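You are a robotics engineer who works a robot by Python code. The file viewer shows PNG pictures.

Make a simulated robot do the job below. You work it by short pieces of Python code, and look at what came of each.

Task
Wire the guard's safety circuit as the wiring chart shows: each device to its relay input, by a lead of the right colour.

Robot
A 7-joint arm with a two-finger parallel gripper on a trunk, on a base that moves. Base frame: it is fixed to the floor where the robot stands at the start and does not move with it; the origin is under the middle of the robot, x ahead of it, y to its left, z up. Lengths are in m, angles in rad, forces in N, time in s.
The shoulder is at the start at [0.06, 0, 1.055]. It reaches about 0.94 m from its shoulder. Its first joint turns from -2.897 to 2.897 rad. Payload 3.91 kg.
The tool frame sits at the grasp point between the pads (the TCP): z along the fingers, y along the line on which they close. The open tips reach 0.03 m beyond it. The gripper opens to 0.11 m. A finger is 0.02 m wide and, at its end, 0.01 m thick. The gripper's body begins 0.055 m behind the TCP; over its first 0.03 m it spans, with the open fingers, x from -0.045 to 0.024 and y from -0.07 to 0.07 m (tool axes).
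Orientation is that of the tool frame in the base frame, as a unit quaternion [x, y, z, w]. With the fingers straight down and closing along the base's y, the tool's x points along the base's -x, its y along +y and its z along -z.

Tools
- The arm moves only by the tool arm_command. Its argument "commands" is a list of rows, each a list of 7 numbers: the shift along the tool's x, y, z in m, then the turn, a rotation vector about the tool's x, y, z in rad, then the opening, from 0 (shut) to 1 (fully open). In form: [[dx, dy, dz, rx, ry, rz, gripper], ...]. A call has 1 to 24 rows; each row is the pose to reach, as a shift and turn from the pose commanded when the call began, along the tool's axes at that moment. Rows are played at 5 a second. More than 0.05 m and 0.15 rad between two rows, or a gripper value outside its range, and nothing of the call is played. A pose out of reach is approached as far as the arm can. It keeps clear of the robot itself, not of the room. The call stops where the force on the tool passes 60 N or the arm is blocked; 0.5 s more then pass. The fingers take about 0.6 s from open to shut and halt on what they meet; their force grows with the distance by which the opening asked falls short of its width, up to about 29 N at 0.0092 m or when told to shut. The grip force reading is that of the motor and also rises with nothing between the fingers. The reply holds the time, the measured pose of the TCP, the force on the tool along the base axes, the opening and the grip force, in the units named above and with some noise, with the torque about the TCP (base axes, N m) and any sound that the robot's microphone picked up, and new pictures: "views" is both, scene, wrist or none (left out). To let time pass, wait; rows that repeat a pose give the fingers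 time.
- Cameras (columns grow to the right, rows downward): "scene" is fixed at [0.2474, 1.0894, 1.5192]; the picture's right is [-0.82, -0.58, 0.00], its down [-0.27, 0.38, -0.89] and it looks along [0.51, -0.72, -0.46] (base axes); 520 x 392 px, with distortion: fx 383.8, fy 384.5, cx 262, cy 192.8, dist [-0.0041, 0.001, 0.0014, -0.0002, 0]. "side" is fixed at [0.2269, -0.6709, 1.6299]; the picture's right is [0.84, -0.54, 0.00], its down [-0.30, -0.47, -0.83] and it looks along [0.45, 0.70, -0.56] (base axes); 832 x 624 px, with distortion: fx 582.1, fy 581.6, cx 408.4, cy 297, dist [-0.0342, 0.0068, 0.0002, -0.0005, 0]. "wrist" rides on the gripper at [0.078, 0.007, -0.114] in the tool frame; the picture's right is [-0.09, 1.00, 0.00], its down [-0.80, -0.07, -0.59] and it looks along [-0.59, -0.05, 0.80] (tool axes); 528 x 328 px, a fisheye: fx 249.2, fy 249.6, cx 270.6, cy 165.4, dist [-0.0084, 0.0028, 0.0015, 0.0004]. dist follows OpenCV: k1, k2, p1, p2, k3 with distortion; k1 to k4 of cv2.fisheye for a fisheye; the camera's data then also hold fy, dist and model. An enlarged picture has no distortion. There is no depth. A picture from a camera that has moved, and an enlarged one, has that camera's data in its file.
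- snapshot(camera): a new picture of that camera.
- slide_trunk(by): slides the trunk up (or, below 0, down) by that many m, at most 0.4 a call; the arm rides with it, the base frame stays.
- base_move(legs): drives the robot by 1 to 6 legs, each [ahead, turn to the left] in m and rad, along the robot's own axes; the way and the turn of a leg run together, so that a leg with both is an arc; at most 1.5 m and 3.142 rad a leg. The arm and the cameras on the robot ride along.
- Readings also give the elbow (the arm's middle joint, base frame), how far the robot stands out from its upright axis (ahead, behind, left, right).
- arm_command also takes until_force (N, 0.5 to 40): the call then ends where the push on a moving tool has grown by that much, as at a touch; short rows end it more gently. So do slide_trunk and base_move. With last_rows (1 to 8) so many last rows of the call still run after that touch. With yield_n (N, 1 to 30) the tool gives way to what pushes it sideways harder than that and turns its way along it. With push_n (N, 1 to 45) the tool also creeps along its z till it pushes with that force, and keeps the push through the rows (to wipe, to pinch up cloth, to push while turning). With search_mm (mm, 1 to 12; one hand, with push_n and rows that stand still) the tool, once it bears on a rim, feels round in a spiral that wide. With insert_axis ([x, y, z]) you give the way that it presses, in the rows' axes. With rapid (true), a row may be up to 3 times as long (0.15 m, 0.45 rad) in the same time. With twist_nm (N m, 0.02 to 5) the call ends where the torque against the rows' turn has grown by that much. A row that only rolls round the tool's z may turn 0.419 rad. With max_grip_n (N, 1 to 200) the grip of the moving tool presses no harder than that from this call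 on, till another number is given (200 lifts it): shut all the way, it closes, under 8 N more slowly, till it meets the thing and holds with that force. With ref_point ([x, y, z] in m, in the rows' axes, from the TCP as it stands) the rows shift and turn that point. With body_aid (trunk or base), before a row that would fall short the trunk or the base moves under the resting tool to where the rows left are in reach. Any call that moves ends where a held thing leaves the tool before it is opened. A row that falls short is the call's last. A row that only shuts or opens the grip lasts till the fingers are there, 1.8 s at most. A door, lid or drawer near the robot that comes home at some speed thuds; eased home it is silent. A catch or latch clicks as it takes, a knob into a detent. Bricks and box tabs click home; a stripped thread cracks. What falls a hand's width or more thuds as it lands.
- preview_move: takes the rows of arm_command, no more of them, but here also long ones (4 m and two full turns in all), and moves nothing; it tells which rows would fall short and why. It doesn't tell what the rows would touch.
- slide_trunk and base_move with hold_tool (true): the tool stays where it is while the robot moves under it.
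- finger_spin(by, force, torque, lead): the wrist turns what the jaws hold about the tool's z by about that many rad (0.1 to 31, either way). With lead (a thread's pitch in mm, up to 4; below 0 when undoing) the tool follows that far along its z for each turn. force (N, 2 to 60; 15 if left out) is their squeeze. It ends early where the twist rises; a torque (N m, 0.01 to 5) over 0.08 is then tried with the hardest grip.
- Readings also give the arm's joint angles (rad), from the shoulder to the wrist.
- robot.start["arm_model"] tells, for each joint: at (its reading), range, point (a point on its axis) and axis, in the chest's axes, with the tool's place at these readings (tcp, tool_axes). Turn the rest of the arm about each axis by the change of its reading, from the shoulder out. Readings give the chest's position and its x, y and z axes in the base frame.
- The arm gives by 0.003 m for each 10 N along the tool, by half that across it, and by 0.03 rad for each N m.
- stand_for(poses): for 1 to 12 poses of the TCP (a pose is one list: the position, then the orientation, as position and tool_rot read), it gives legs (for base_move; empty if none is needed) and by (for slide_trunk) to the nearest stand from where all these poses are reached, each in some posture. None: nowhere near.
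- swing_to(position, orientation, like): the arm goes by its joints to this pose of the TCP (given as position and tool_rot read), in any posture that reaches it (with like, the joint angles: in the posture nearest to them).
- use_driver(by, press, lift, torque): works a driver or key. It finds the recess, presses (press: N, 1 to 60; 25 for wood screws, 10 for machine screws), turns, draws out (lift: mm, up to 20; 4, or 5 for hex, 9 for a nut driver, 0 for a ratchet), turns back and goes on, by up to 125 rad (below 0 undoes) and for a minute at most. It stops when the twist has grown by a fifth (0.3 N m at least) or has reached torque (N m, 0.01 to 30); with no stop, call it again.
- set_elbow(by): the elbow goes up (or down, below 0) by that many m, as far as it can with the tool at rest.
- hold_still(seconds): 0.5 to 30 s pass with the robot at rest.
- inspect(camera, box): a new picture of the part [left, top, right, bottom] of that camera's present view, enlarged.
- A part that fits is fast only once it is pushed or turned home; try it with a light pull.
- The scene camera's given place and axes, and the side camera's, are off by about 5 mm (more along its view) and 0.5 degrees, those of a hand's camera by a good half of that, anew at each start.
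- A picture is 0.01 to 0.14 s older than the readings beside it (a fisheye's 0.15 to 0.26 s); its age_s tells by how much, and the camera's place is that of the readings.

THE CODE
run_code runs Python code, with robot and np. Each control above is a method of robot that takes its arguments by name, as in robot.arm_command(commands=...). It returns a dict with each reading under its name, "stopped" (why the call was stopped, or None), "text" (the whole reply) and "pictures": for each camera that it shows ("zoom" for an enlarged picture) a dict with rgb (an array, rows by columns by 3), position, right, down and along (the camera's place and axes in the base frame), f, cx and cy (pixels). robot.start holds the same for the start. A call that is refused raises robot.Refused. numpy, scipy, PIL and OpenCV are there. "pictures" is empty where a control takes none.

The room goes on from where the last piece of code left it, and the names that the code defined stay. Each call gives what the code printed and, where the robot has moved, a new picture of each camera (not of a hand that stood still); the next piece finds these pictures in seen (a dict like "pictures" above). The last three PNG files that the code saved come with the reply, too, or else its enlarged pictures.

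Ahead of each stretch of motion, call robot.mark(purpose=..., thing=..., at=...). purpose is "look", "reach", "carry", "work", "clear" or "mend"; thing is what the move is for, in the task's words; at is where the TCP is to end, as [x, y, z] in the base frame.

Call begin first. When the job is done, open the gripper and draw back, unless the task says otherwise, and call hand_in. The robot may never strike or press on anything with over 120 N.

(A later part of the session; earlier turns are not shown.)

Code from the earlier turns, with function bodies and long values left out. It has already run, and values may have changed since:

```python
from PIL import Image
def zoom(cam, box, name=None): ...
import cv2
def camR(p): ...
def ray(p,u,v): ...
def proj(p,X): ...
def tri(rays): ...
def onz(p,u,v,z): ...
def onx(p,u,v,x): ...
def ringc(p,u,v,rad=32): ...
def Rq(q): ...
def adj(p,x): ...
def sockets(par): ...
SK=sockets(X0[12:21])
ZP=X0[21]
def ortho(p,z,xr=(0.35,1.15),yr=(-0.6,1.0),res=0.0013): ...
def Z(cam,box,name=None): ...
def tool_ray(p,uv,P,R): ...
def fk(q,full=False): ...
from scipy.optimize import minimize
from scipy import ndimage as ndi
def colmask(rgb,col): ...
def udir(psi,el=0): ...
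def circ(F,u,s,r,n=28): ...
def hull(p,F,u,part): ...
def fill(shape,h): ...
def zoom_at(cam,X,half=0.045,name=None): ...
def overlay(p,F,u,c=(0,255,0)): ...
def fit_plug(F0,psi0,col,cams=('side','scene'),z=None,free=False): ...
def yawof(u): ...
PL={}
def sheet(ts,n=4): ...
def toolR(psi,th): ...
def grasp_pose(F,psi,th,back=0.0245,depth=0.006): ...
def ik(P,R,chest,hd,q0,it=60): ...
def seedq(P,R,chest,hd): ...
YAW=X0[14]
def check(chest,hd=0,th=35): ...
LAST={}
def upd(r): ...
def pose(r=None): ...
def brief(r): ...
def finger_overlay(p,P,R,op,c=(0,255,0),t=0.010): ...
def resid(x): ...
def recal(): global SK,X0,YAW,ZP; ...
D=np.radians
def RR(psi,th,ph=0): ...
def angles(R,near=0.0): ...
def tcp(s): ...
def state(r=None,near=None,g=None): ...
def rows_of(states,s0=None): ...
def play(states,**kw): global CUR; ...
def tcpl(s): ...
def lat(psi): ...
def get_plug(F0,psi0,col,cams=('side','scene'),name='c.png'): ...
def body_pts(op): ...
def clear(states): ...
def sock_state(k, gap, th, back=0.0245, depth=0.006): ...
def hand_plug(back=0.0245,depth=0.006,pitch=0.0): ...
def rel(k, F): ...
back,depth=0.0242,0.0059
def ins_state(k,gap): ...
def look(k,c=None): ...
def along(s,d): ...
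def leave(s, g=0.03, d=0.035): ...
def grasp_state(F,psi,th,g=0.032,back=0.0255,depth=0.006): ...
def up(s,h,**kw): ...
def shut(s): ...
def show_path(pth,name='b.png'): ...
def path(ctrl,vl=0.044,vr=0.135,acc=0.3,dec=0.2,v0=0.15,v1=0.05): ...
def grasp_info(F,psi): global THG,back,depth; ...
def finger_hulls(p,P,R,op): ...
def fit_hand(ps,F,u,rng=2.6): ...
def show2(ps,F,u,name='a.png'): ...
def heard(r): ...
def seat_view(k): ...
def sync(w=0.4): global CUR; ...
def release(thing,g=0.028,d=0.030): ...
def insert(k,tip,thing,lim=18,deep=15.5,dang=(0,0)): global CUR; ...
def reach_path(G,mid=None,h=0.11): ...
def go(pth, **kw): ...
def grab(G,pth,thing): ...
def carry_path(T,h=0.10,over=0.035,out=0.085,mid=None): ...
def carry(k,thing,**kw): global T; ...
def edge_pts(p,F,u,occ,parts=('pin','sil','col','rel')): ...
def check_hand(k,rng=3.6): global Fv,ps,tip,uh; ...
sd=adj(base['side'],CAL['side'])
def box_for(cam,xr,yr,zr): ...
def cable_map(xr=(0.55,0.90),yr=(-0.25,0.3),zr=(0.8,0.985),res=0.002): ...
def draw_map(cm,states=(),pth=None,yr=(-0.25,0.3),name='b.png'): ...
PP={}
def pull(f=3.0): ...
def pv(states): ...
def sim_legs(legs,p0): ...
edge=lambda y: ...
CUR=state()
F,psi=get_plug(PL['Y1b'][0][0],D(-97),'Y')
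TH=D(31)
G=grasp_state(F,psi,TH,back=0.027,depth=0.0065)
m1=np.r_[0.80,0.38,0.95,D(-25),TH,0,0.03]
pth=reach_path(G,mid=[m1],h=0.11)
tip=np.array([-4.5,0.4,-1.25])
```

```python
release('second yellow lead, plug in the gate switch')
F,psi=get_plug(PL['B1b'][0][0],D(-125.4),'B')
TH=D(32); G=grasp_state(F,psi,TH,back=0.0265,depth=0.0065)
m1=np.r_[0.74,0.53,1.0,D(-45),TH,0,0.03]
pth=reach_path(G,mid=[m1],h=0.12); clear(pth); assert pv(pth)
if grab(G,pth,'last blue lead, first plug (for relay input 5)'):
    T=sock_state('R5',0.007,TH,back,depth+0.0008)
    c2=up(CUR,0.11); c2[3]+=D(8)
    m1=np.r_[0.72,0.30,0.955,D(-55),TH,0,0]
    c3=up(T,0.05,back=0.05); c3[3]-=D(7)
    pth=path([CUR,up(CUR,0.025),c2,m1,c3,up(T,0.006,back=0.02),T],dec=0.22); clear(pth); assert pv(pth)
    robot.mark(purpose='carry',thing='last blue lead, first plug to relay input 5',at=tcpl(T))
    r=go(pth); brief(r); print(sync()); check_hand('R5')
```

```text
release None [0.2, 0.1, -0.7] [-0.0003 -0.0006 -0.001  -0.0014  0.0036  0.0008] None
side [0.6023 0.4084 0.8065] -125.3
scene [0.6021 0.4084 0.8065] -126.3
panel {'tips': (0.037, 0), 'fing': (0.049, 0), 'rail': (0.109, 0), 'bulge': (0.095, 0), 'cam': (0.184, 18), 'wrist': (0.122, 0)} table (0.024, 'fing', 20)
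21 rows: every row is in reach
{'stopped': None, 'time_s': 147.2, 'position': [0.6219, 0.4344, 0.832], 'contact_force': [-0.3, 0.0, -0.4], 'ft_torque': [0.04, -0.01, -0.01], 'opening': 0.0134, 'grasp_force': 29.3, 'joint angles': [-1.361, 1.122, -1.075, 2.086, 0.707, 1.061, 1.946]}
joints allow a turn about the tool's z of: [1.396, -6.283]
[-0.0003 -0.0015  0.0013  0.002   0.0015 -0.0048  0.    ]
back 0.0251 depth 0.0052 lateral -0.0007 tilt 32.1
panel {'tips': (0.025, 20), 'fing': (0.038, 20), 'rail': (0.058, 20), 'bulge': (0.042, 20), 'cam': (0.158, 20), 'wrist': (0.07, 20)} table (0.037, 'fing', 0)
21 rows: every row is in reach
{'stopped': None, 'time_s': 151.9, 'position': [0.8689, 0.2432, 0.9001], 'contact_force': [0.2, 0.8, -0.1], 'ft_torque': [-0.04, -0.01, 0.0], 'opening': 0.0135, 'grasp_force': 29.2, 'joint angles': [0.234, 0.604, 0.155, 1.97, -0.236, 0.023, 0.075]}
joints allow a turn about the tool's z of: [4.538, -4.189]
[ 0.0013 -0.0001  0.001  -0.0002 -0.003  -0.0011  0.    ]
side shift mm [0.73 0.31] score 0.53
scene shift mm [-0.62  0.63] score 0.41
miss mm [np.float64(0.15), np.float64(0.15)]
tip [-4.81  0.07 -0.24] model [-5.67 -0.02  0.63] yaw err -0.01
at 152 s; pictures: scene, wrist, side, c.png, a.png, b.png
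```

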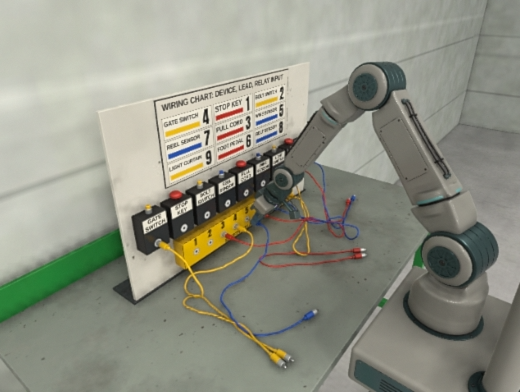

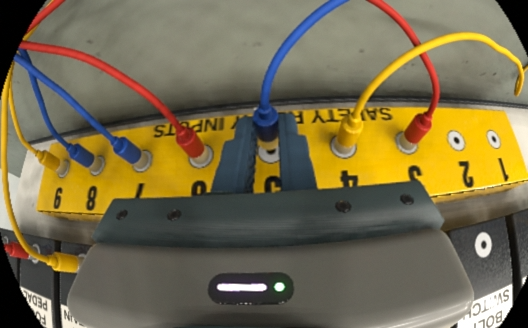

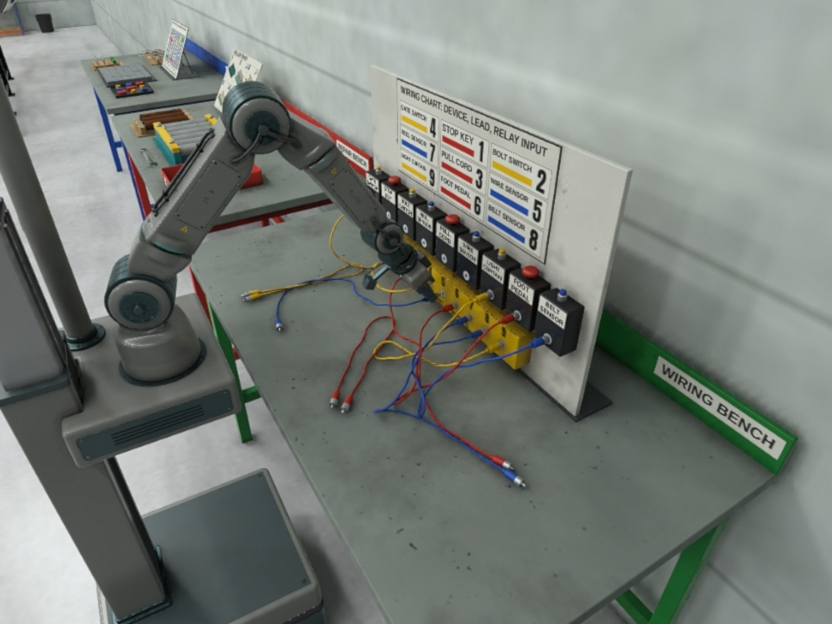

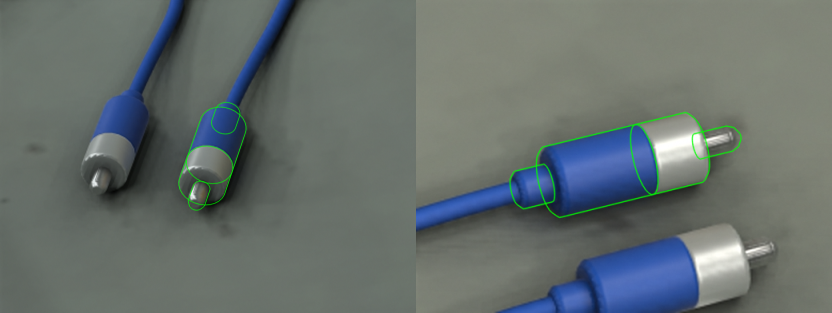

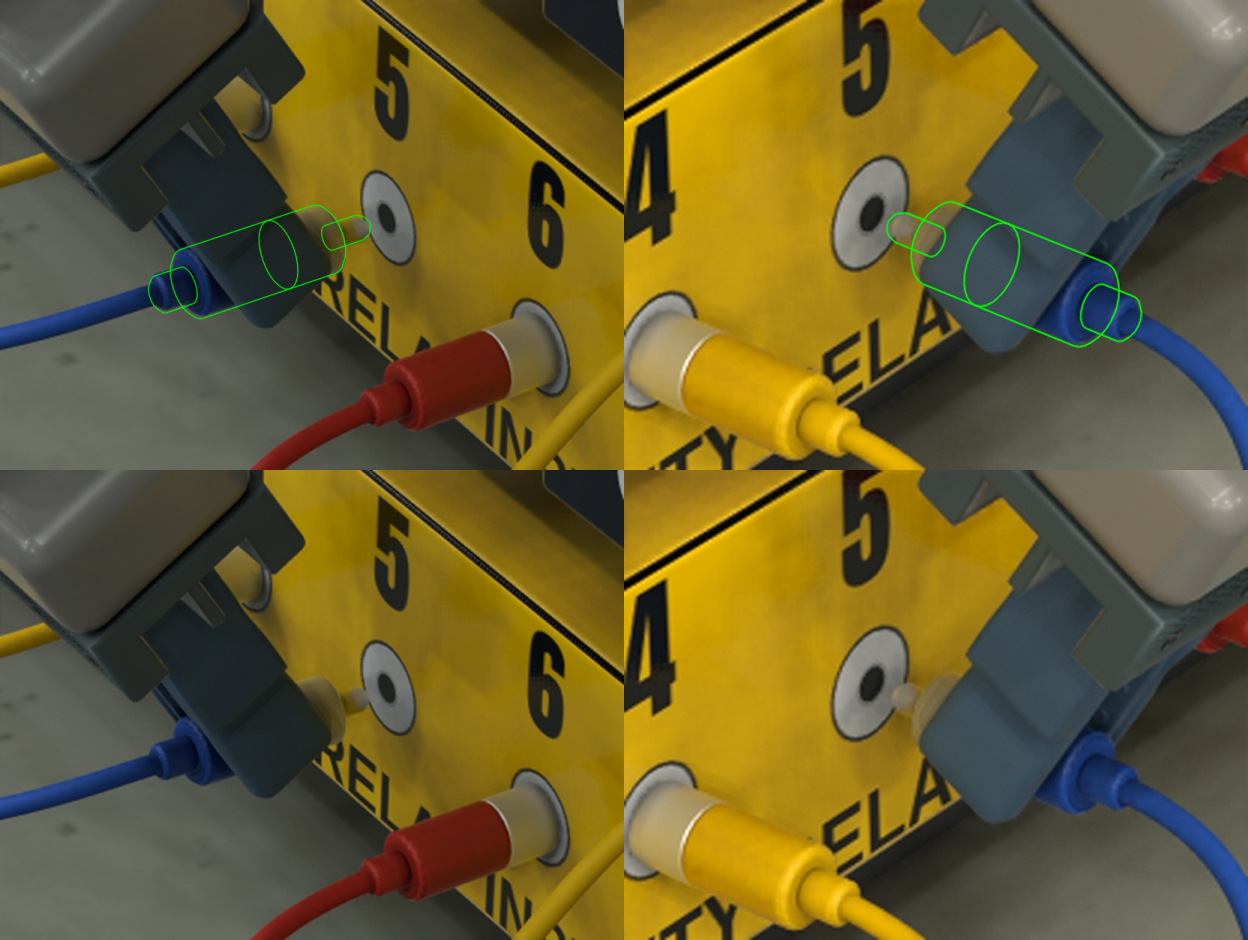

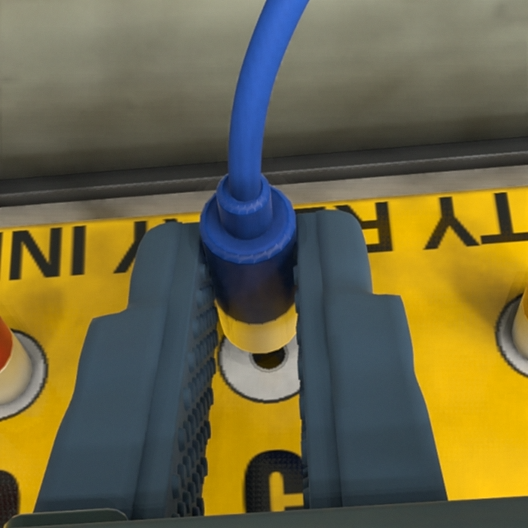

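```python
ok=insert('R5',tip,'last blue lead, press plug home in relay input 5 and try it')
Z('side',[230,245,390,350],'b.png'); Z('scene',[170,265,330,385],'c.png');
```

```text
push: None | heard snap | force [-12.3   1.2   1.3] | tip [10.1  1.6 -1. ] | q [0.234, 0.635, 0.166, 1.902, -0.236, 0.075, 0.072]
pull: force [4.3, -0.1, -1.2] moved mm -0.01 None
OK
at 154 s; pictures: scene, wrist, side, a.png, b.png, c.png
```

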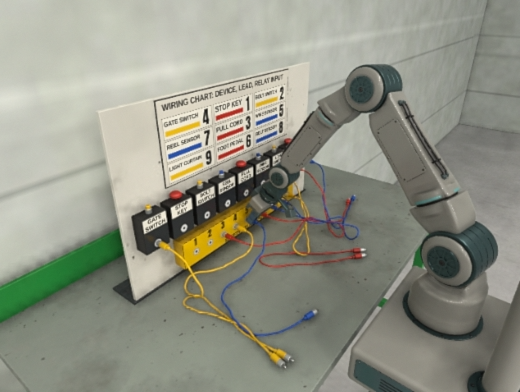

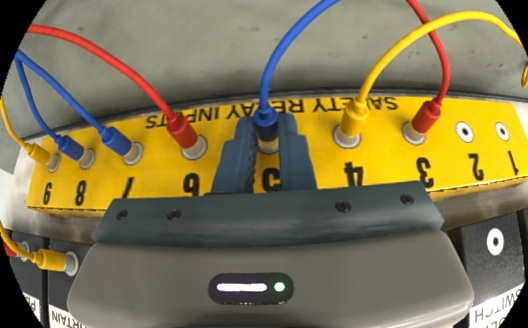

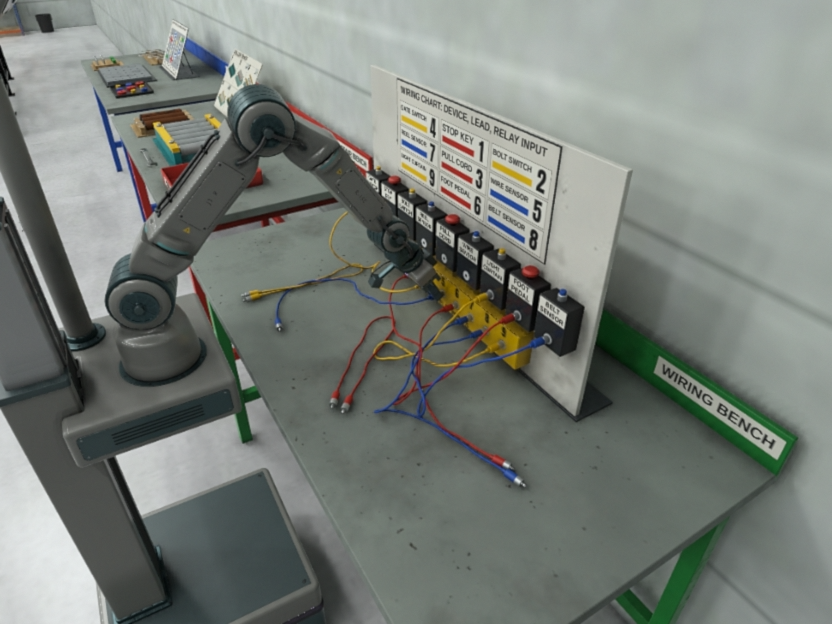

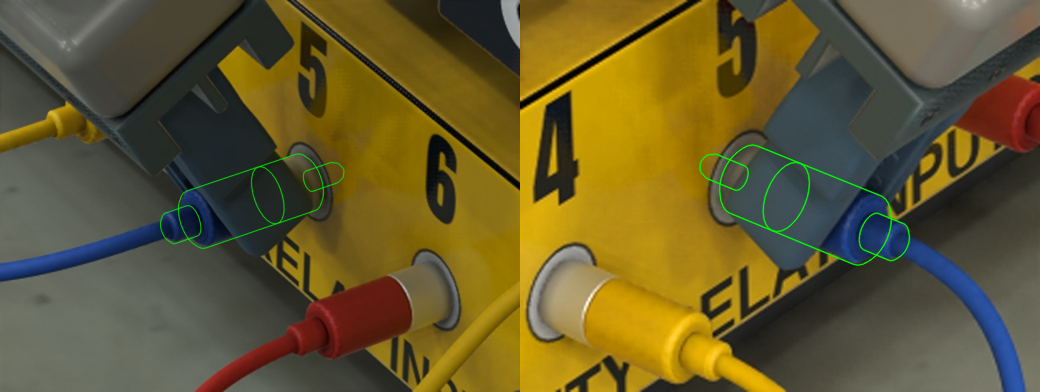

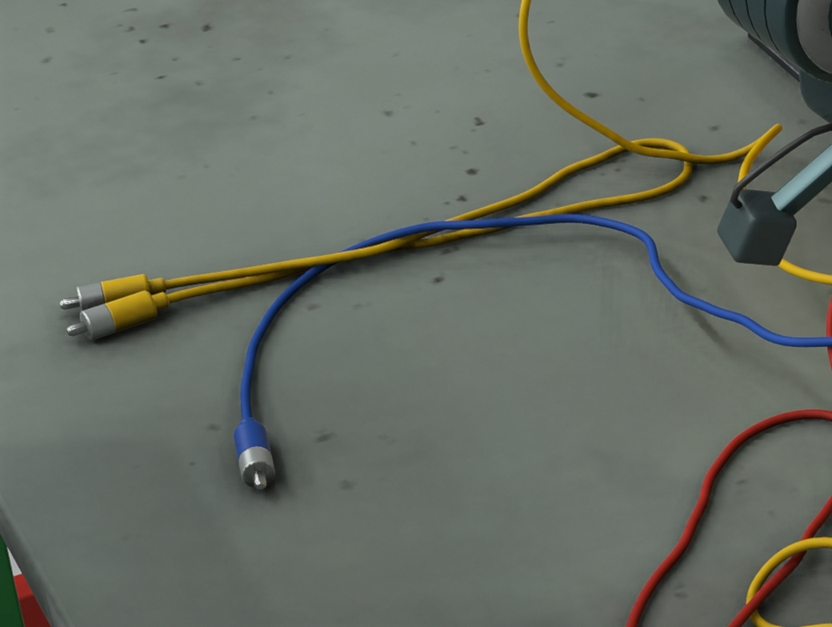

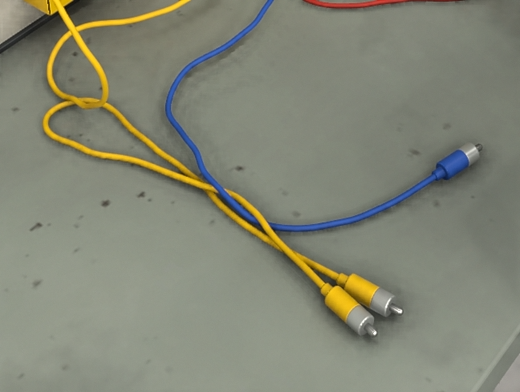

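```python
def guess(p,front,rear):
    a=onz(p,*front,ZP); b=onz(p,*rear,ZP); return a,np.arctan2(a[1]-b[1],a[0]-b[0])
release('last blue lead, plug in relay input 5')
F,psi=guess(sd,(280,336),(278.5,327)); print(F,np.degrees(psi))
F,psi=get_plug(F,psi,'B'); F,psi=get_plug(F,psi,'B')
TH=D(32); G=grasp_state(F,psi,TH,back=0.0265,depth=0.0065)
m1=np.r_[0.75,0.29,0.96,D(-35),TH,0,0.03]
pth=reach_path(G,mid=[m1],h=0.12); clear(pth); pv(pth)
```

```text
release None [0.6, 0.1, 0.9] [ 0.0005  0.0002  0.0004 -0.0026  0.0002 -0.002 ] None
[0.5589 0.3843 0.8065] -107.03701019147417
side [0.569  0.4109 0.8065] -105.3
scene [0.5689 0.4107 0.8065] -105.1
side [0.5689 0.4108 0.8065] -105.5
scene [0.5689 0.4107 0.8065] -105.3
panel {'tips': (0.036, 0), 'fing': (0.048, 0), 'rail': (0.068, 0), 'bulge': (0.053, 0), 'cam': (0.168, 0), 'wrist': (0.081, 0)} table (0.024, 'fing', 18)
19 rows: every row is in reach
at 156 s; pictures: scene, wrist, side, c.png
```

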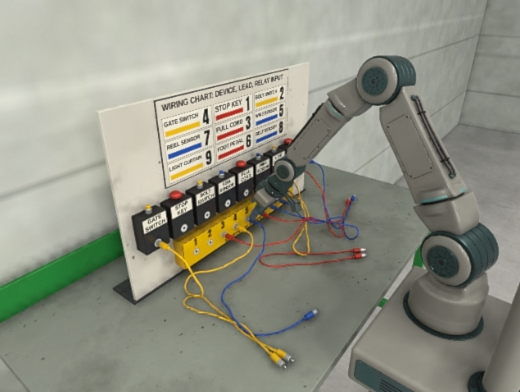

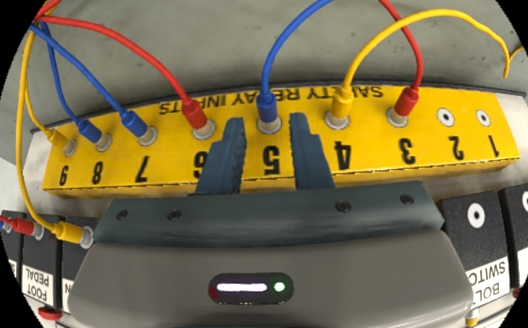

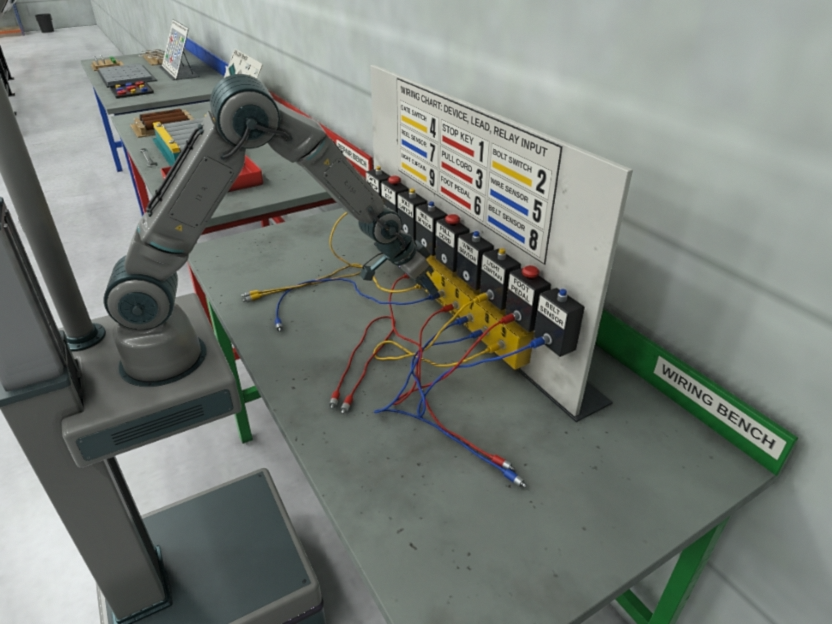

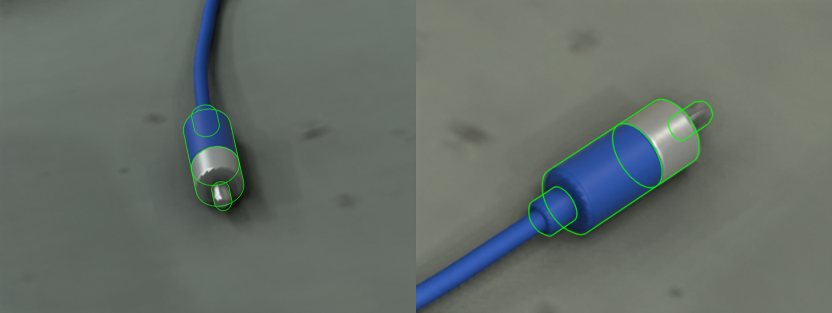

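```python
if grab(G,pth,'last blue lead, second plug (for the wire sensor)'):
    T=sock_state('D6',0.007,TH,back,depth+0.0008)
    c2=up(CUR,0.075,back=-0.02); c2[3]+=D(8)
    m1=np.r_[0.68,0.24,0.94,D(-55),TH,0,0]
    c3=up(T,0.005,back=0.07); c3[3]-=D(9)
    pth=path([CUR,up(CUR,0.025),c2,m1,c3,up(T,0.0,back=0.025),T],dec=0.22); clear(pth); assert pv(pth)
    robot.mark(purpose='carry',thing='last blue lead, second plug to the wire sensor',at=tcpl(T))
    r=go(pth); brief(r); print(sync()); check_hand('D6')
```

```text
{'stopped': None, 'time_s': 160.9, 'position': [0.578, 0.4432, 0.8299], 'contact_force': [-0.2, -0.5, 1.2], 'ft_torque': [0.04, 0.0, 0.01], 'opening': 0.0134, 'grasp_force': 28.8, 'joint angles': [-1.485, 0.948, -0.946, 2.271, 0.525, 0.752, 1.913]}
joints allow a turn about the tool's z of: [1.745, -6.283]
[ 0.0001 -0.0003 -0.0008  0.0046  0.001   0.0006  0.    ]
back 0.0263 depth 0.0073 lateral -0.0003 tilt 32.1
panel {'tips': (0.026, 17), 'fing': (0.039, 17), 'rail': (0.059, 17), 'bulge': (0.043, 17), 'cam': (0.159, 17), 'wrist': (0.113, 17)} table (0.037, 'fing', 0)
18 rows: every row is in reach
{'stopped': None, 'time_s': 165.5, 'position': [0.8624, 0.157, 0.9921], 'contact_force': [-0.7, -1.1, -0.3], 'ft_torque': [0.03, 0.0, -0.02], 'opening': 0.0135, 'grasp_force': 28.9, 'joint angles': [0.532, 0.48, 0.312, 1.866, 0.086, 0.283, -0.394]}
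joints allow a turn about the tool's z of: [4.363, -3.665]
[-0.0006 -0.0003  0.0001 -0.0046 -0.001  -0.0019  0.    ]
side shift mm [-0.13  1.57] score 0.56
scene shift mm [-0.21  2.32] score 0.75
miss mm [np.float64(0.2), np.float64(0.2)]
tip [-7.45 -0.15 -2.53] model [-7.56 -0.52 -0.24] yaw err -0.27
at 165 s; pictures: scene, wrist, side, a.png, b.png
```

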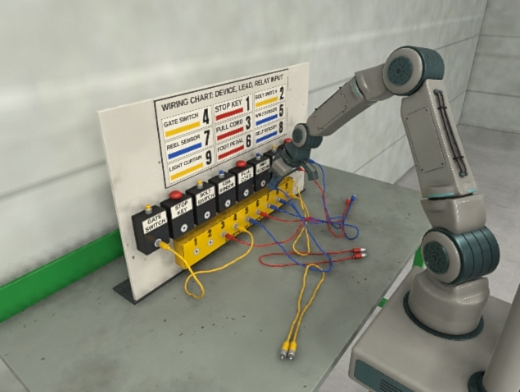

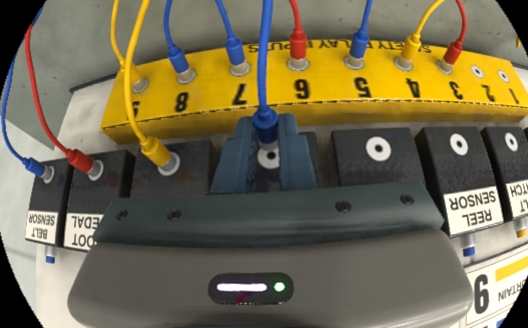

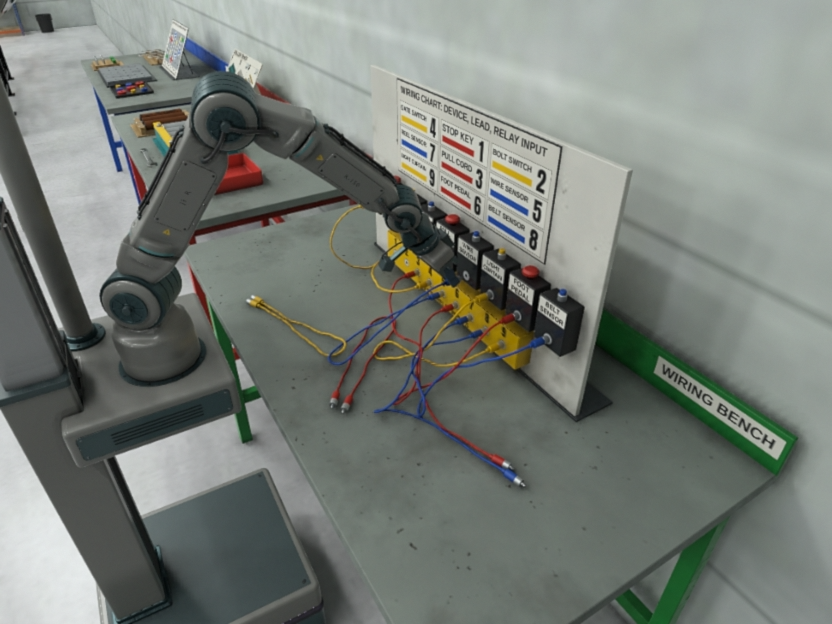

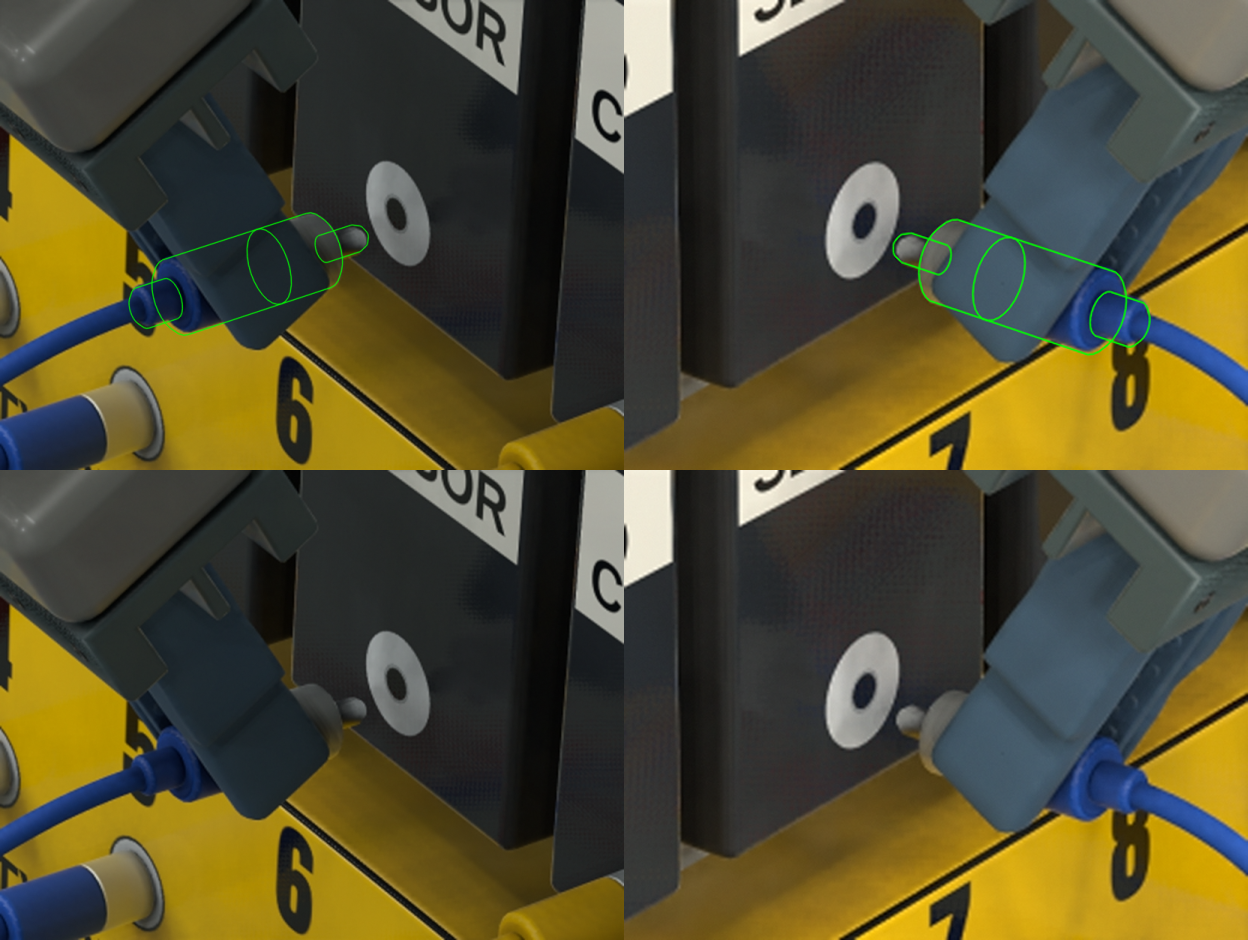

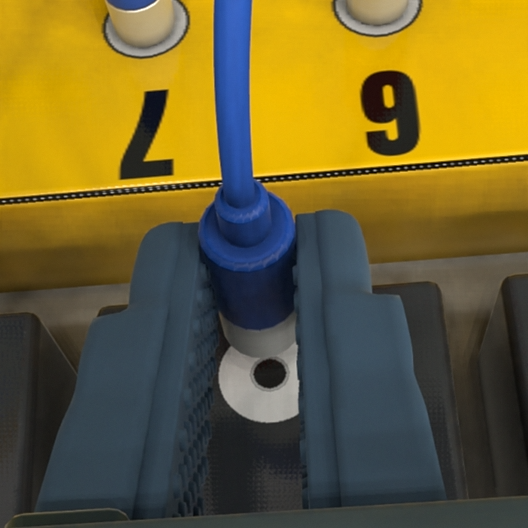

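```python
ok=insert('D6',tip,'last blue lead, press plug home in the wire sensor and try it')
Z('side',[235,275,435,425],'b.png'); Z('scene',[240,235,400,365],'c.png');
```

```text
push: None | heard snap | force [-11.1   0.3  -0.3] | tip [9.7 0.2 0.6] | q [0.496, 0.515, 0.288, 1.789, 0.07, 0.333, -0.375]
pull: force [2.0, -0.2, -0.9] moved mm 0.09 None
OK
at 168 s; pictures: scene, wrist, side, a.png, b.png, c.png
```

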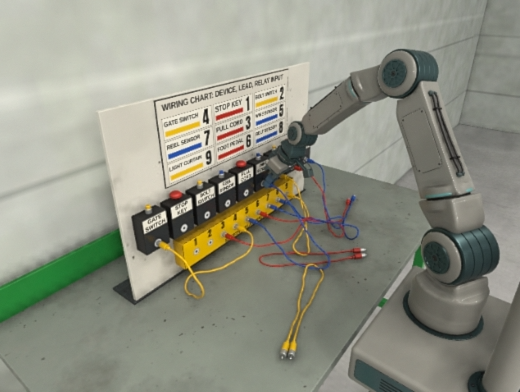

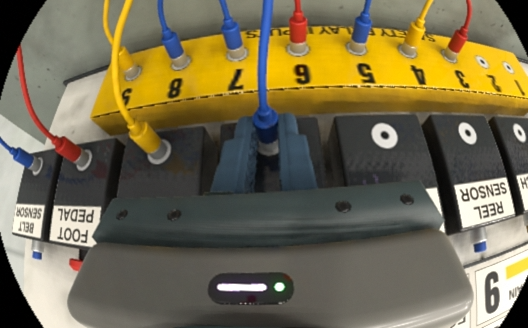

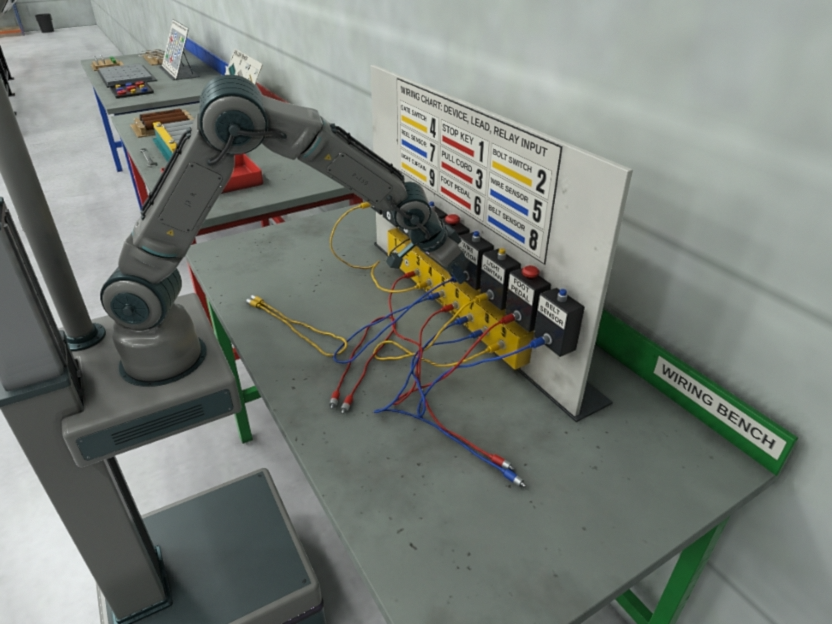

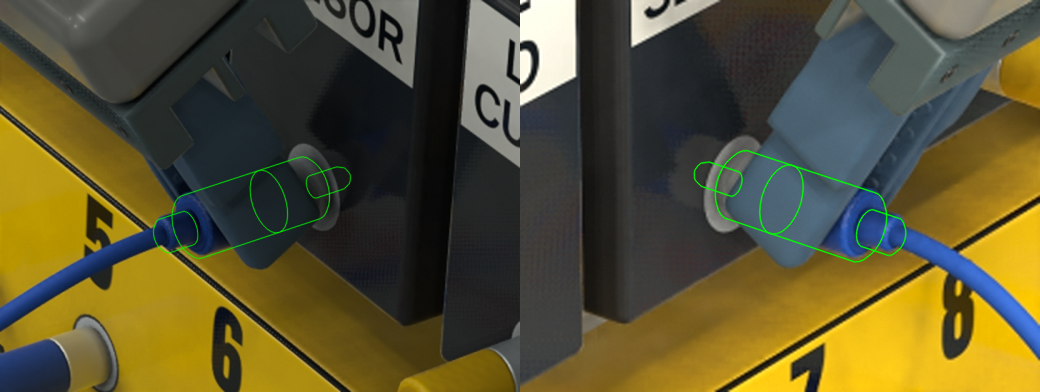

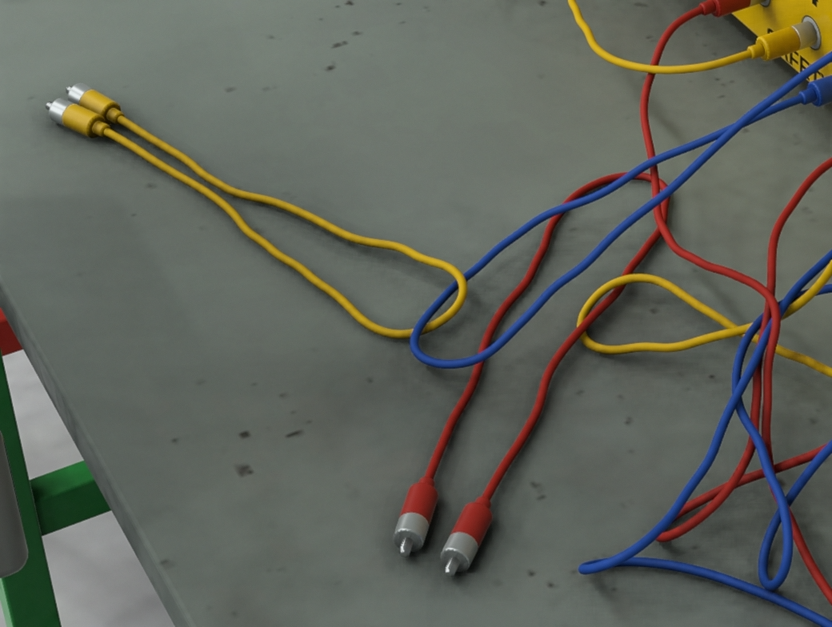

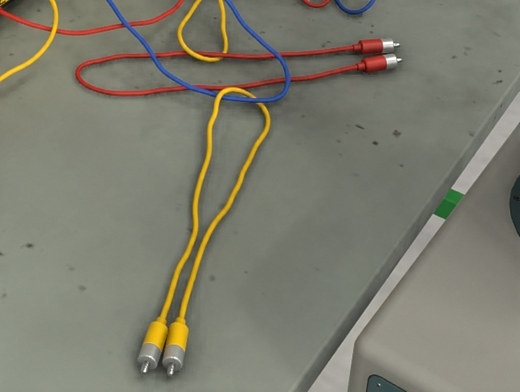

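```python
release('last blue lead, plug in the wire sensor')
zz=Z('side',[235,275,435,425])
gs={'R1a':((408,538),(424,482)),'R1b':((455,560),(480,502)),'Y2a':((55,109),(100,128)),'Y2b':((75,92),(114,114))}
tiles=[]
for k,(a,b) in gs.items():
    F_,p_=guess(zz,a,b)
    out,ims,_=fit_plug(F_,p_,k[0]); tiles+=ims
    print(k,out[0][0],round(yawof(out[0][1]),1),'|',out[1][0],round(yawof(out[1][1]),1))
    u=out[0][1]+out[1][1]; PP[k]=((out[0][0]+out[1][0])/2,np.arctan2(u[1],u[0]))
for k,(a,b) in {'R3b':((511,467),(493,458)),'B3a':((521,484),(504,472))}.items():
    F_,p_=guess(sd,a,b)
    out,ims,_=fit_plug(F_,p_,k[0]); tiles+=ims
    print(k,out[0][0],round(yawof(out[0][1]),1),'|',out[1][0],round(yawof(out[1][1]),1))
    PP[k]=(out[0][0],np.arctan2(out[0][1][1],out[0][1][0]))
Image.fromarray(sheet(tiles)).save('a.png')
for a,b in (('R1a','R1b'),('Y2a','Y2b'),('R3b','B3a')):
    d=PP[b][0]-PP[a][0]; print(a,b,'along',round(d@udir(PP[a][1])*1000,1),'left',round(d@lat(PP[a][1])*1000,1),'dyaw',round(np.degrees(PP[b][1]-PP[a][1]),1))
```

```text
release None [-0.8, 0.1, -0.1] [ 0.0002 -0.0013 -0.0005  0.0055  0.0013 -0.0014] None
R1a [0.5588 0.1151 0.8065] -130.3 | [0.5591 0.1145 0.8065] -129.7
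R1b [0.5713 0.091  0.8065] -137.7 | [0.5716 0.0905 0.8065] -137.5
Y2a [0.542  0.5577 0.8065] 147.1 | [0.5479 0.5636 0.8065] 112.9
Y2b [0.5604 0.5713 0.8065] 112.8 | [0.5639 0.5731 0.8065] 106.5
R3b [ 0.7524 -0.1953  0.8065] -70.4 | [ 0.7515 -0.1952  0.8065] -71.1
B3a [ 0.745  -0.234   0.8065] -77.9 | [ 0.7448 -0.2333  0.8065] -77.4
R1a R1b along 10.4 left 25.1 dyaw -7.7
Y2a Y2b along -2.2 left -20.6 dyaw -20.3
R3b B3a along 33.9 left -19.9 dyaw -7.5
at 169 s; pictures: scene, wrist, side, a.png
```

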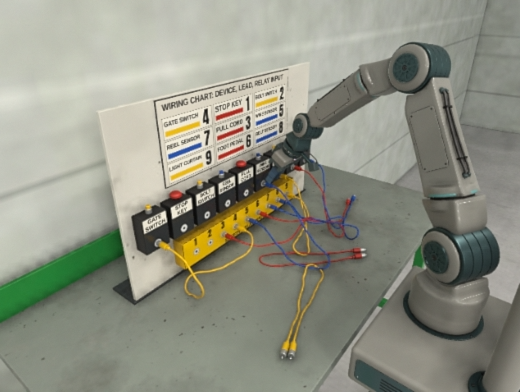

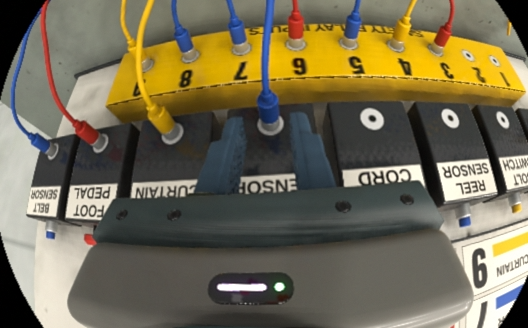

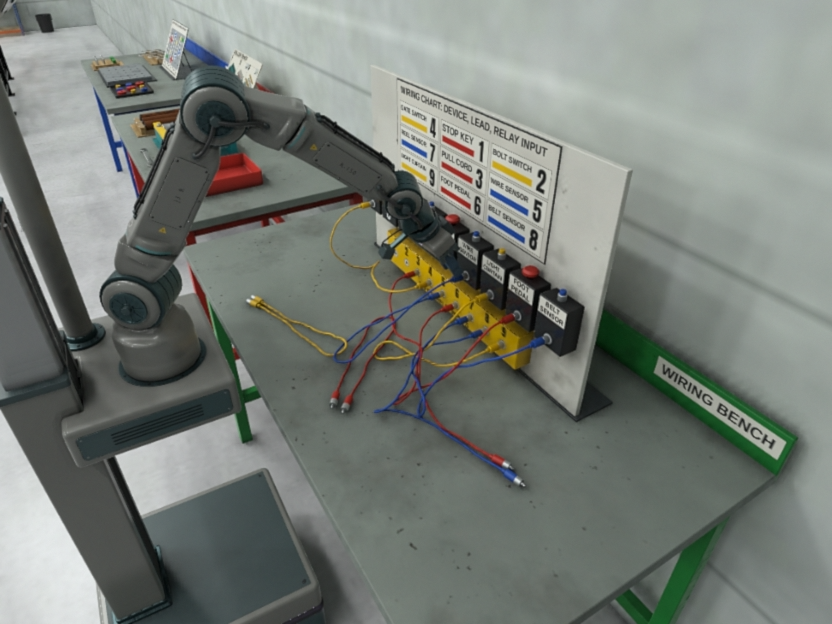

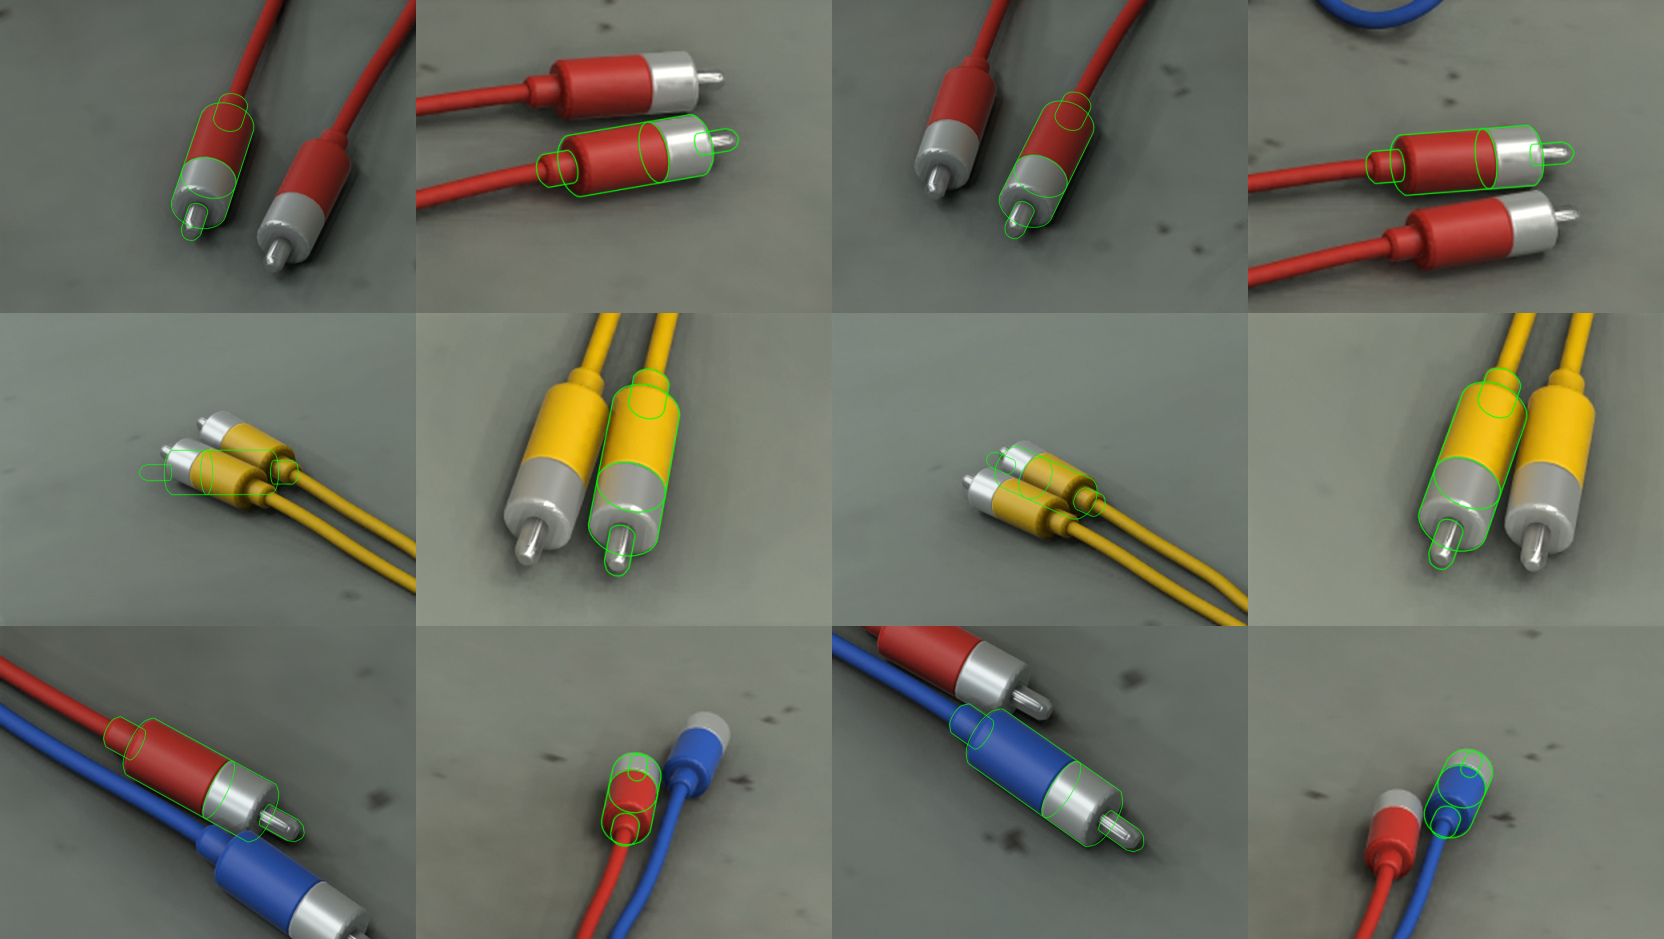

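```python
P,R=pose()
w=zoom('wrist',[205,85,335,175])
im=finger_overlay(w,P,R,LAST['opening']); w2=dict(w); w2['rgb']=im
im=overlay(w2,SK['D6'],udir(YAW),(255,0,255))
Image.fromarray(cv2.resize(im,None,fx=2,fy=2,interpolation=cv2.INTER_CUBIC)).save('a.png'); print(LAST['opening'],R.T@(w['position']-P),w['f'],w['rgb'].shape)
for sy in (-1,1):
    print(proj(w,P+np.array([[x,sy*LAST['opening']/2,z] for x,z in ((.01,.03),(-.01,.03),(.01,-0.02))])@R.T)*2)
```

```text
0.0283 [ 0.077   0.0082 -0.114 ] 951.2 (528, 528, 3)
[[331.6777 445.2093]
 [365.8219 652.0464]
 [263.7591 804.0045]]
[[675.5118 416.7195]
 [685.5113 627.3816]
 [726.847  770.0972]]
at 169 s; pictures: a.png
```

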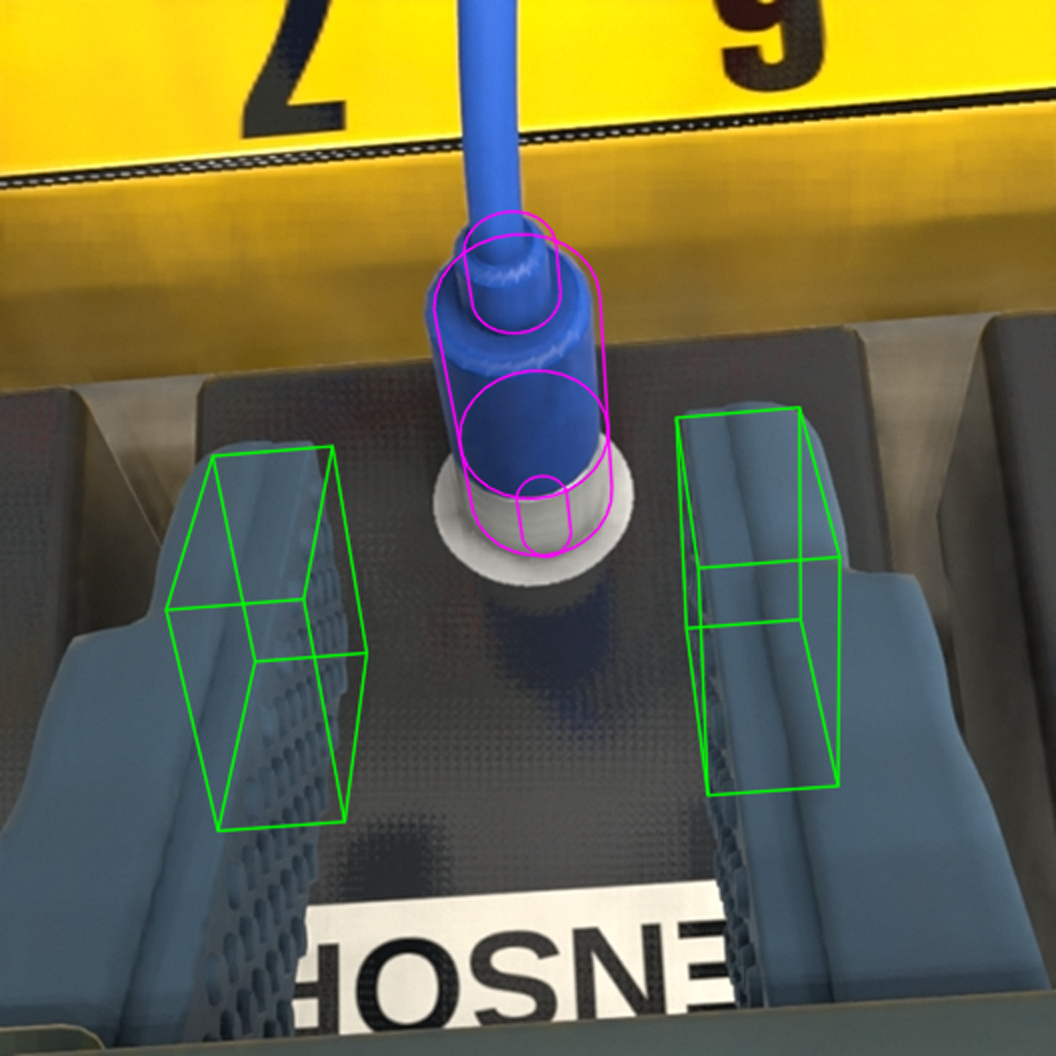

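```python
WT={'pos':R.T@(w['position']-P)+np.array([0,0.00065,0]),'R':camR(w)@R}
def wrist_zoom(box=[185,40,355,175]):
    w=zoom('wrist',box); P,R=pose(); q=dict(w); q['position']=P+R@WT['pos']; q['right'],q['down'],q['along']=WT['R']@R.T; q['cam']='wrist'; return q
def fit_wrist(F0,psi0,col,w=None,others=(),name='b.png',dof=2):
    w=w or wrist_zoom(); m=ndi.gaussian_filter(colmask(w['rgb'],col),0.8)
    P,R=pose(); fm=np.zeros(m.shape)
    for sy in (-1,1):
        V=np.array([[a,sy*(LAST['opening']/2+b),c] for a in(-.011,.011) for b in(-.0005,.011) for c in(.031,-.05)]); fm=np.maximum(fm,fill(m.shape,cv2.convexHull(proj(w,P+V@R.T).astype(np.float32))[:,0]))
    mk=lambda x:(F0+udir(psi0)*x[0]*1e-3+lat(psi0)*x[1]*1e-3,udir(psi0+(x[2]*0.03 if dof>2 else 0)))
    def f(x):
        F,u=mk(x); M=np.maximum(fill(m.shape,hull(w,F,u,'col')),fill(m.shape,hull(w,F,u,'rel')))
        return (M*(1-2*m)*(1-fm)).sum()/1000
    x=np.zeros(dof)
    for s in (2,0.7): x=minimize(f,x,method='Nelder-Mead',options=dict(initial_simplex=np.vstack([x,x+s*np.eye(dof)]),xatol=0.03,fatol=1e-3)).x
    F,u=mk(x); s=state(); print('wrist shift',np.round(x,2),'| plug ahead of corner %.1f left %.1f mm, yaw diff %.1f'%((F-s[:3])@udir(s[3])*1000,(F-s[:3])@lat(s[3])*1000,yawof(u)-np.degrees((s[3]+np.pi)%(2*np.pi)-np.pi)))
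    w2=dict(w); w2['rgb']=finger_overlay(w,P,R,LAST['opening']); w2['rgb']=overlay(w2,F,u,(255,0,255))
    for Fo,po in others: w2['rgb']=overlay(w2,Fo+(F-F0),udir(po),(0,255,255))
    if name: Image.fromarray(cv2.resize(w2['rgb'],None,fx=1.6,fy=1.6,interpolation=cv2.INTER_CUBIC)).save(name)
    return F,np.arctan2(u[1],u[0])
F,psi=PP['R1a']
TH=D(33); G=grasp_state(F,psi,TH,back=0.027,depth=0.006,g=0.026); G[:3]-=lat(psi)*0.0036
H=up(G,0.022)
m1=np.r_[0.74,0.15,1.0,D(-35),TH,0,0.026]
c1=up(CUR,0.012,back=0.02); c2=up(G,0.13); c2[3]+=D(8)
pth=path([CUR,c1,m1,c2,up(G,0.055),H],dec=0.3); clear(pth); assert pv(pth)
robot.mark(purpose='reach',thing='last red lead, first plug (for relay input 1)',at=tcpl(G))
r=go(pth); brief(r); print(sync())
Fw,_=fit_wrist(F,psi,'R',others=[PP['R1b']])
```

```text
panel {'tips': (0.038, 0), 'fing': (0.05, 0), 'rail': (0.111, 0), 'bulge': (0.097, 0), 'cam': (0.171, 0), 'wrist': (0.125, 0)} table (0.046, 'fing', 19)
20 rows: every row is in reach
{'stopped': None, 'time_s': 173.6, 'position': [0.5798, 0.145, 0.8519], 'contact_force': [0.3, 0.0, 0.4], 'ft_torque': [-0.05, -0.01, 0.0], 'opening': 0.0268, 'grasp_force': 0.0, 'joint angles': [-0.487, 0.766, -0.81, 2.313, 0.005, 0.487, 1.963]}
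joints allow a turn about the tool's z of: [2.094, -5.934]
[ 0.0012  0.0011 -0.0012  0.0028 -0.0029  0.0002  0.    ]
wrist shift [-8.24  0.91] | plug ahead of corner 20.5 left 4.2 mm, yaw diff -0.2
at 174 s; pictures: scene, wrist, side, b.png
```

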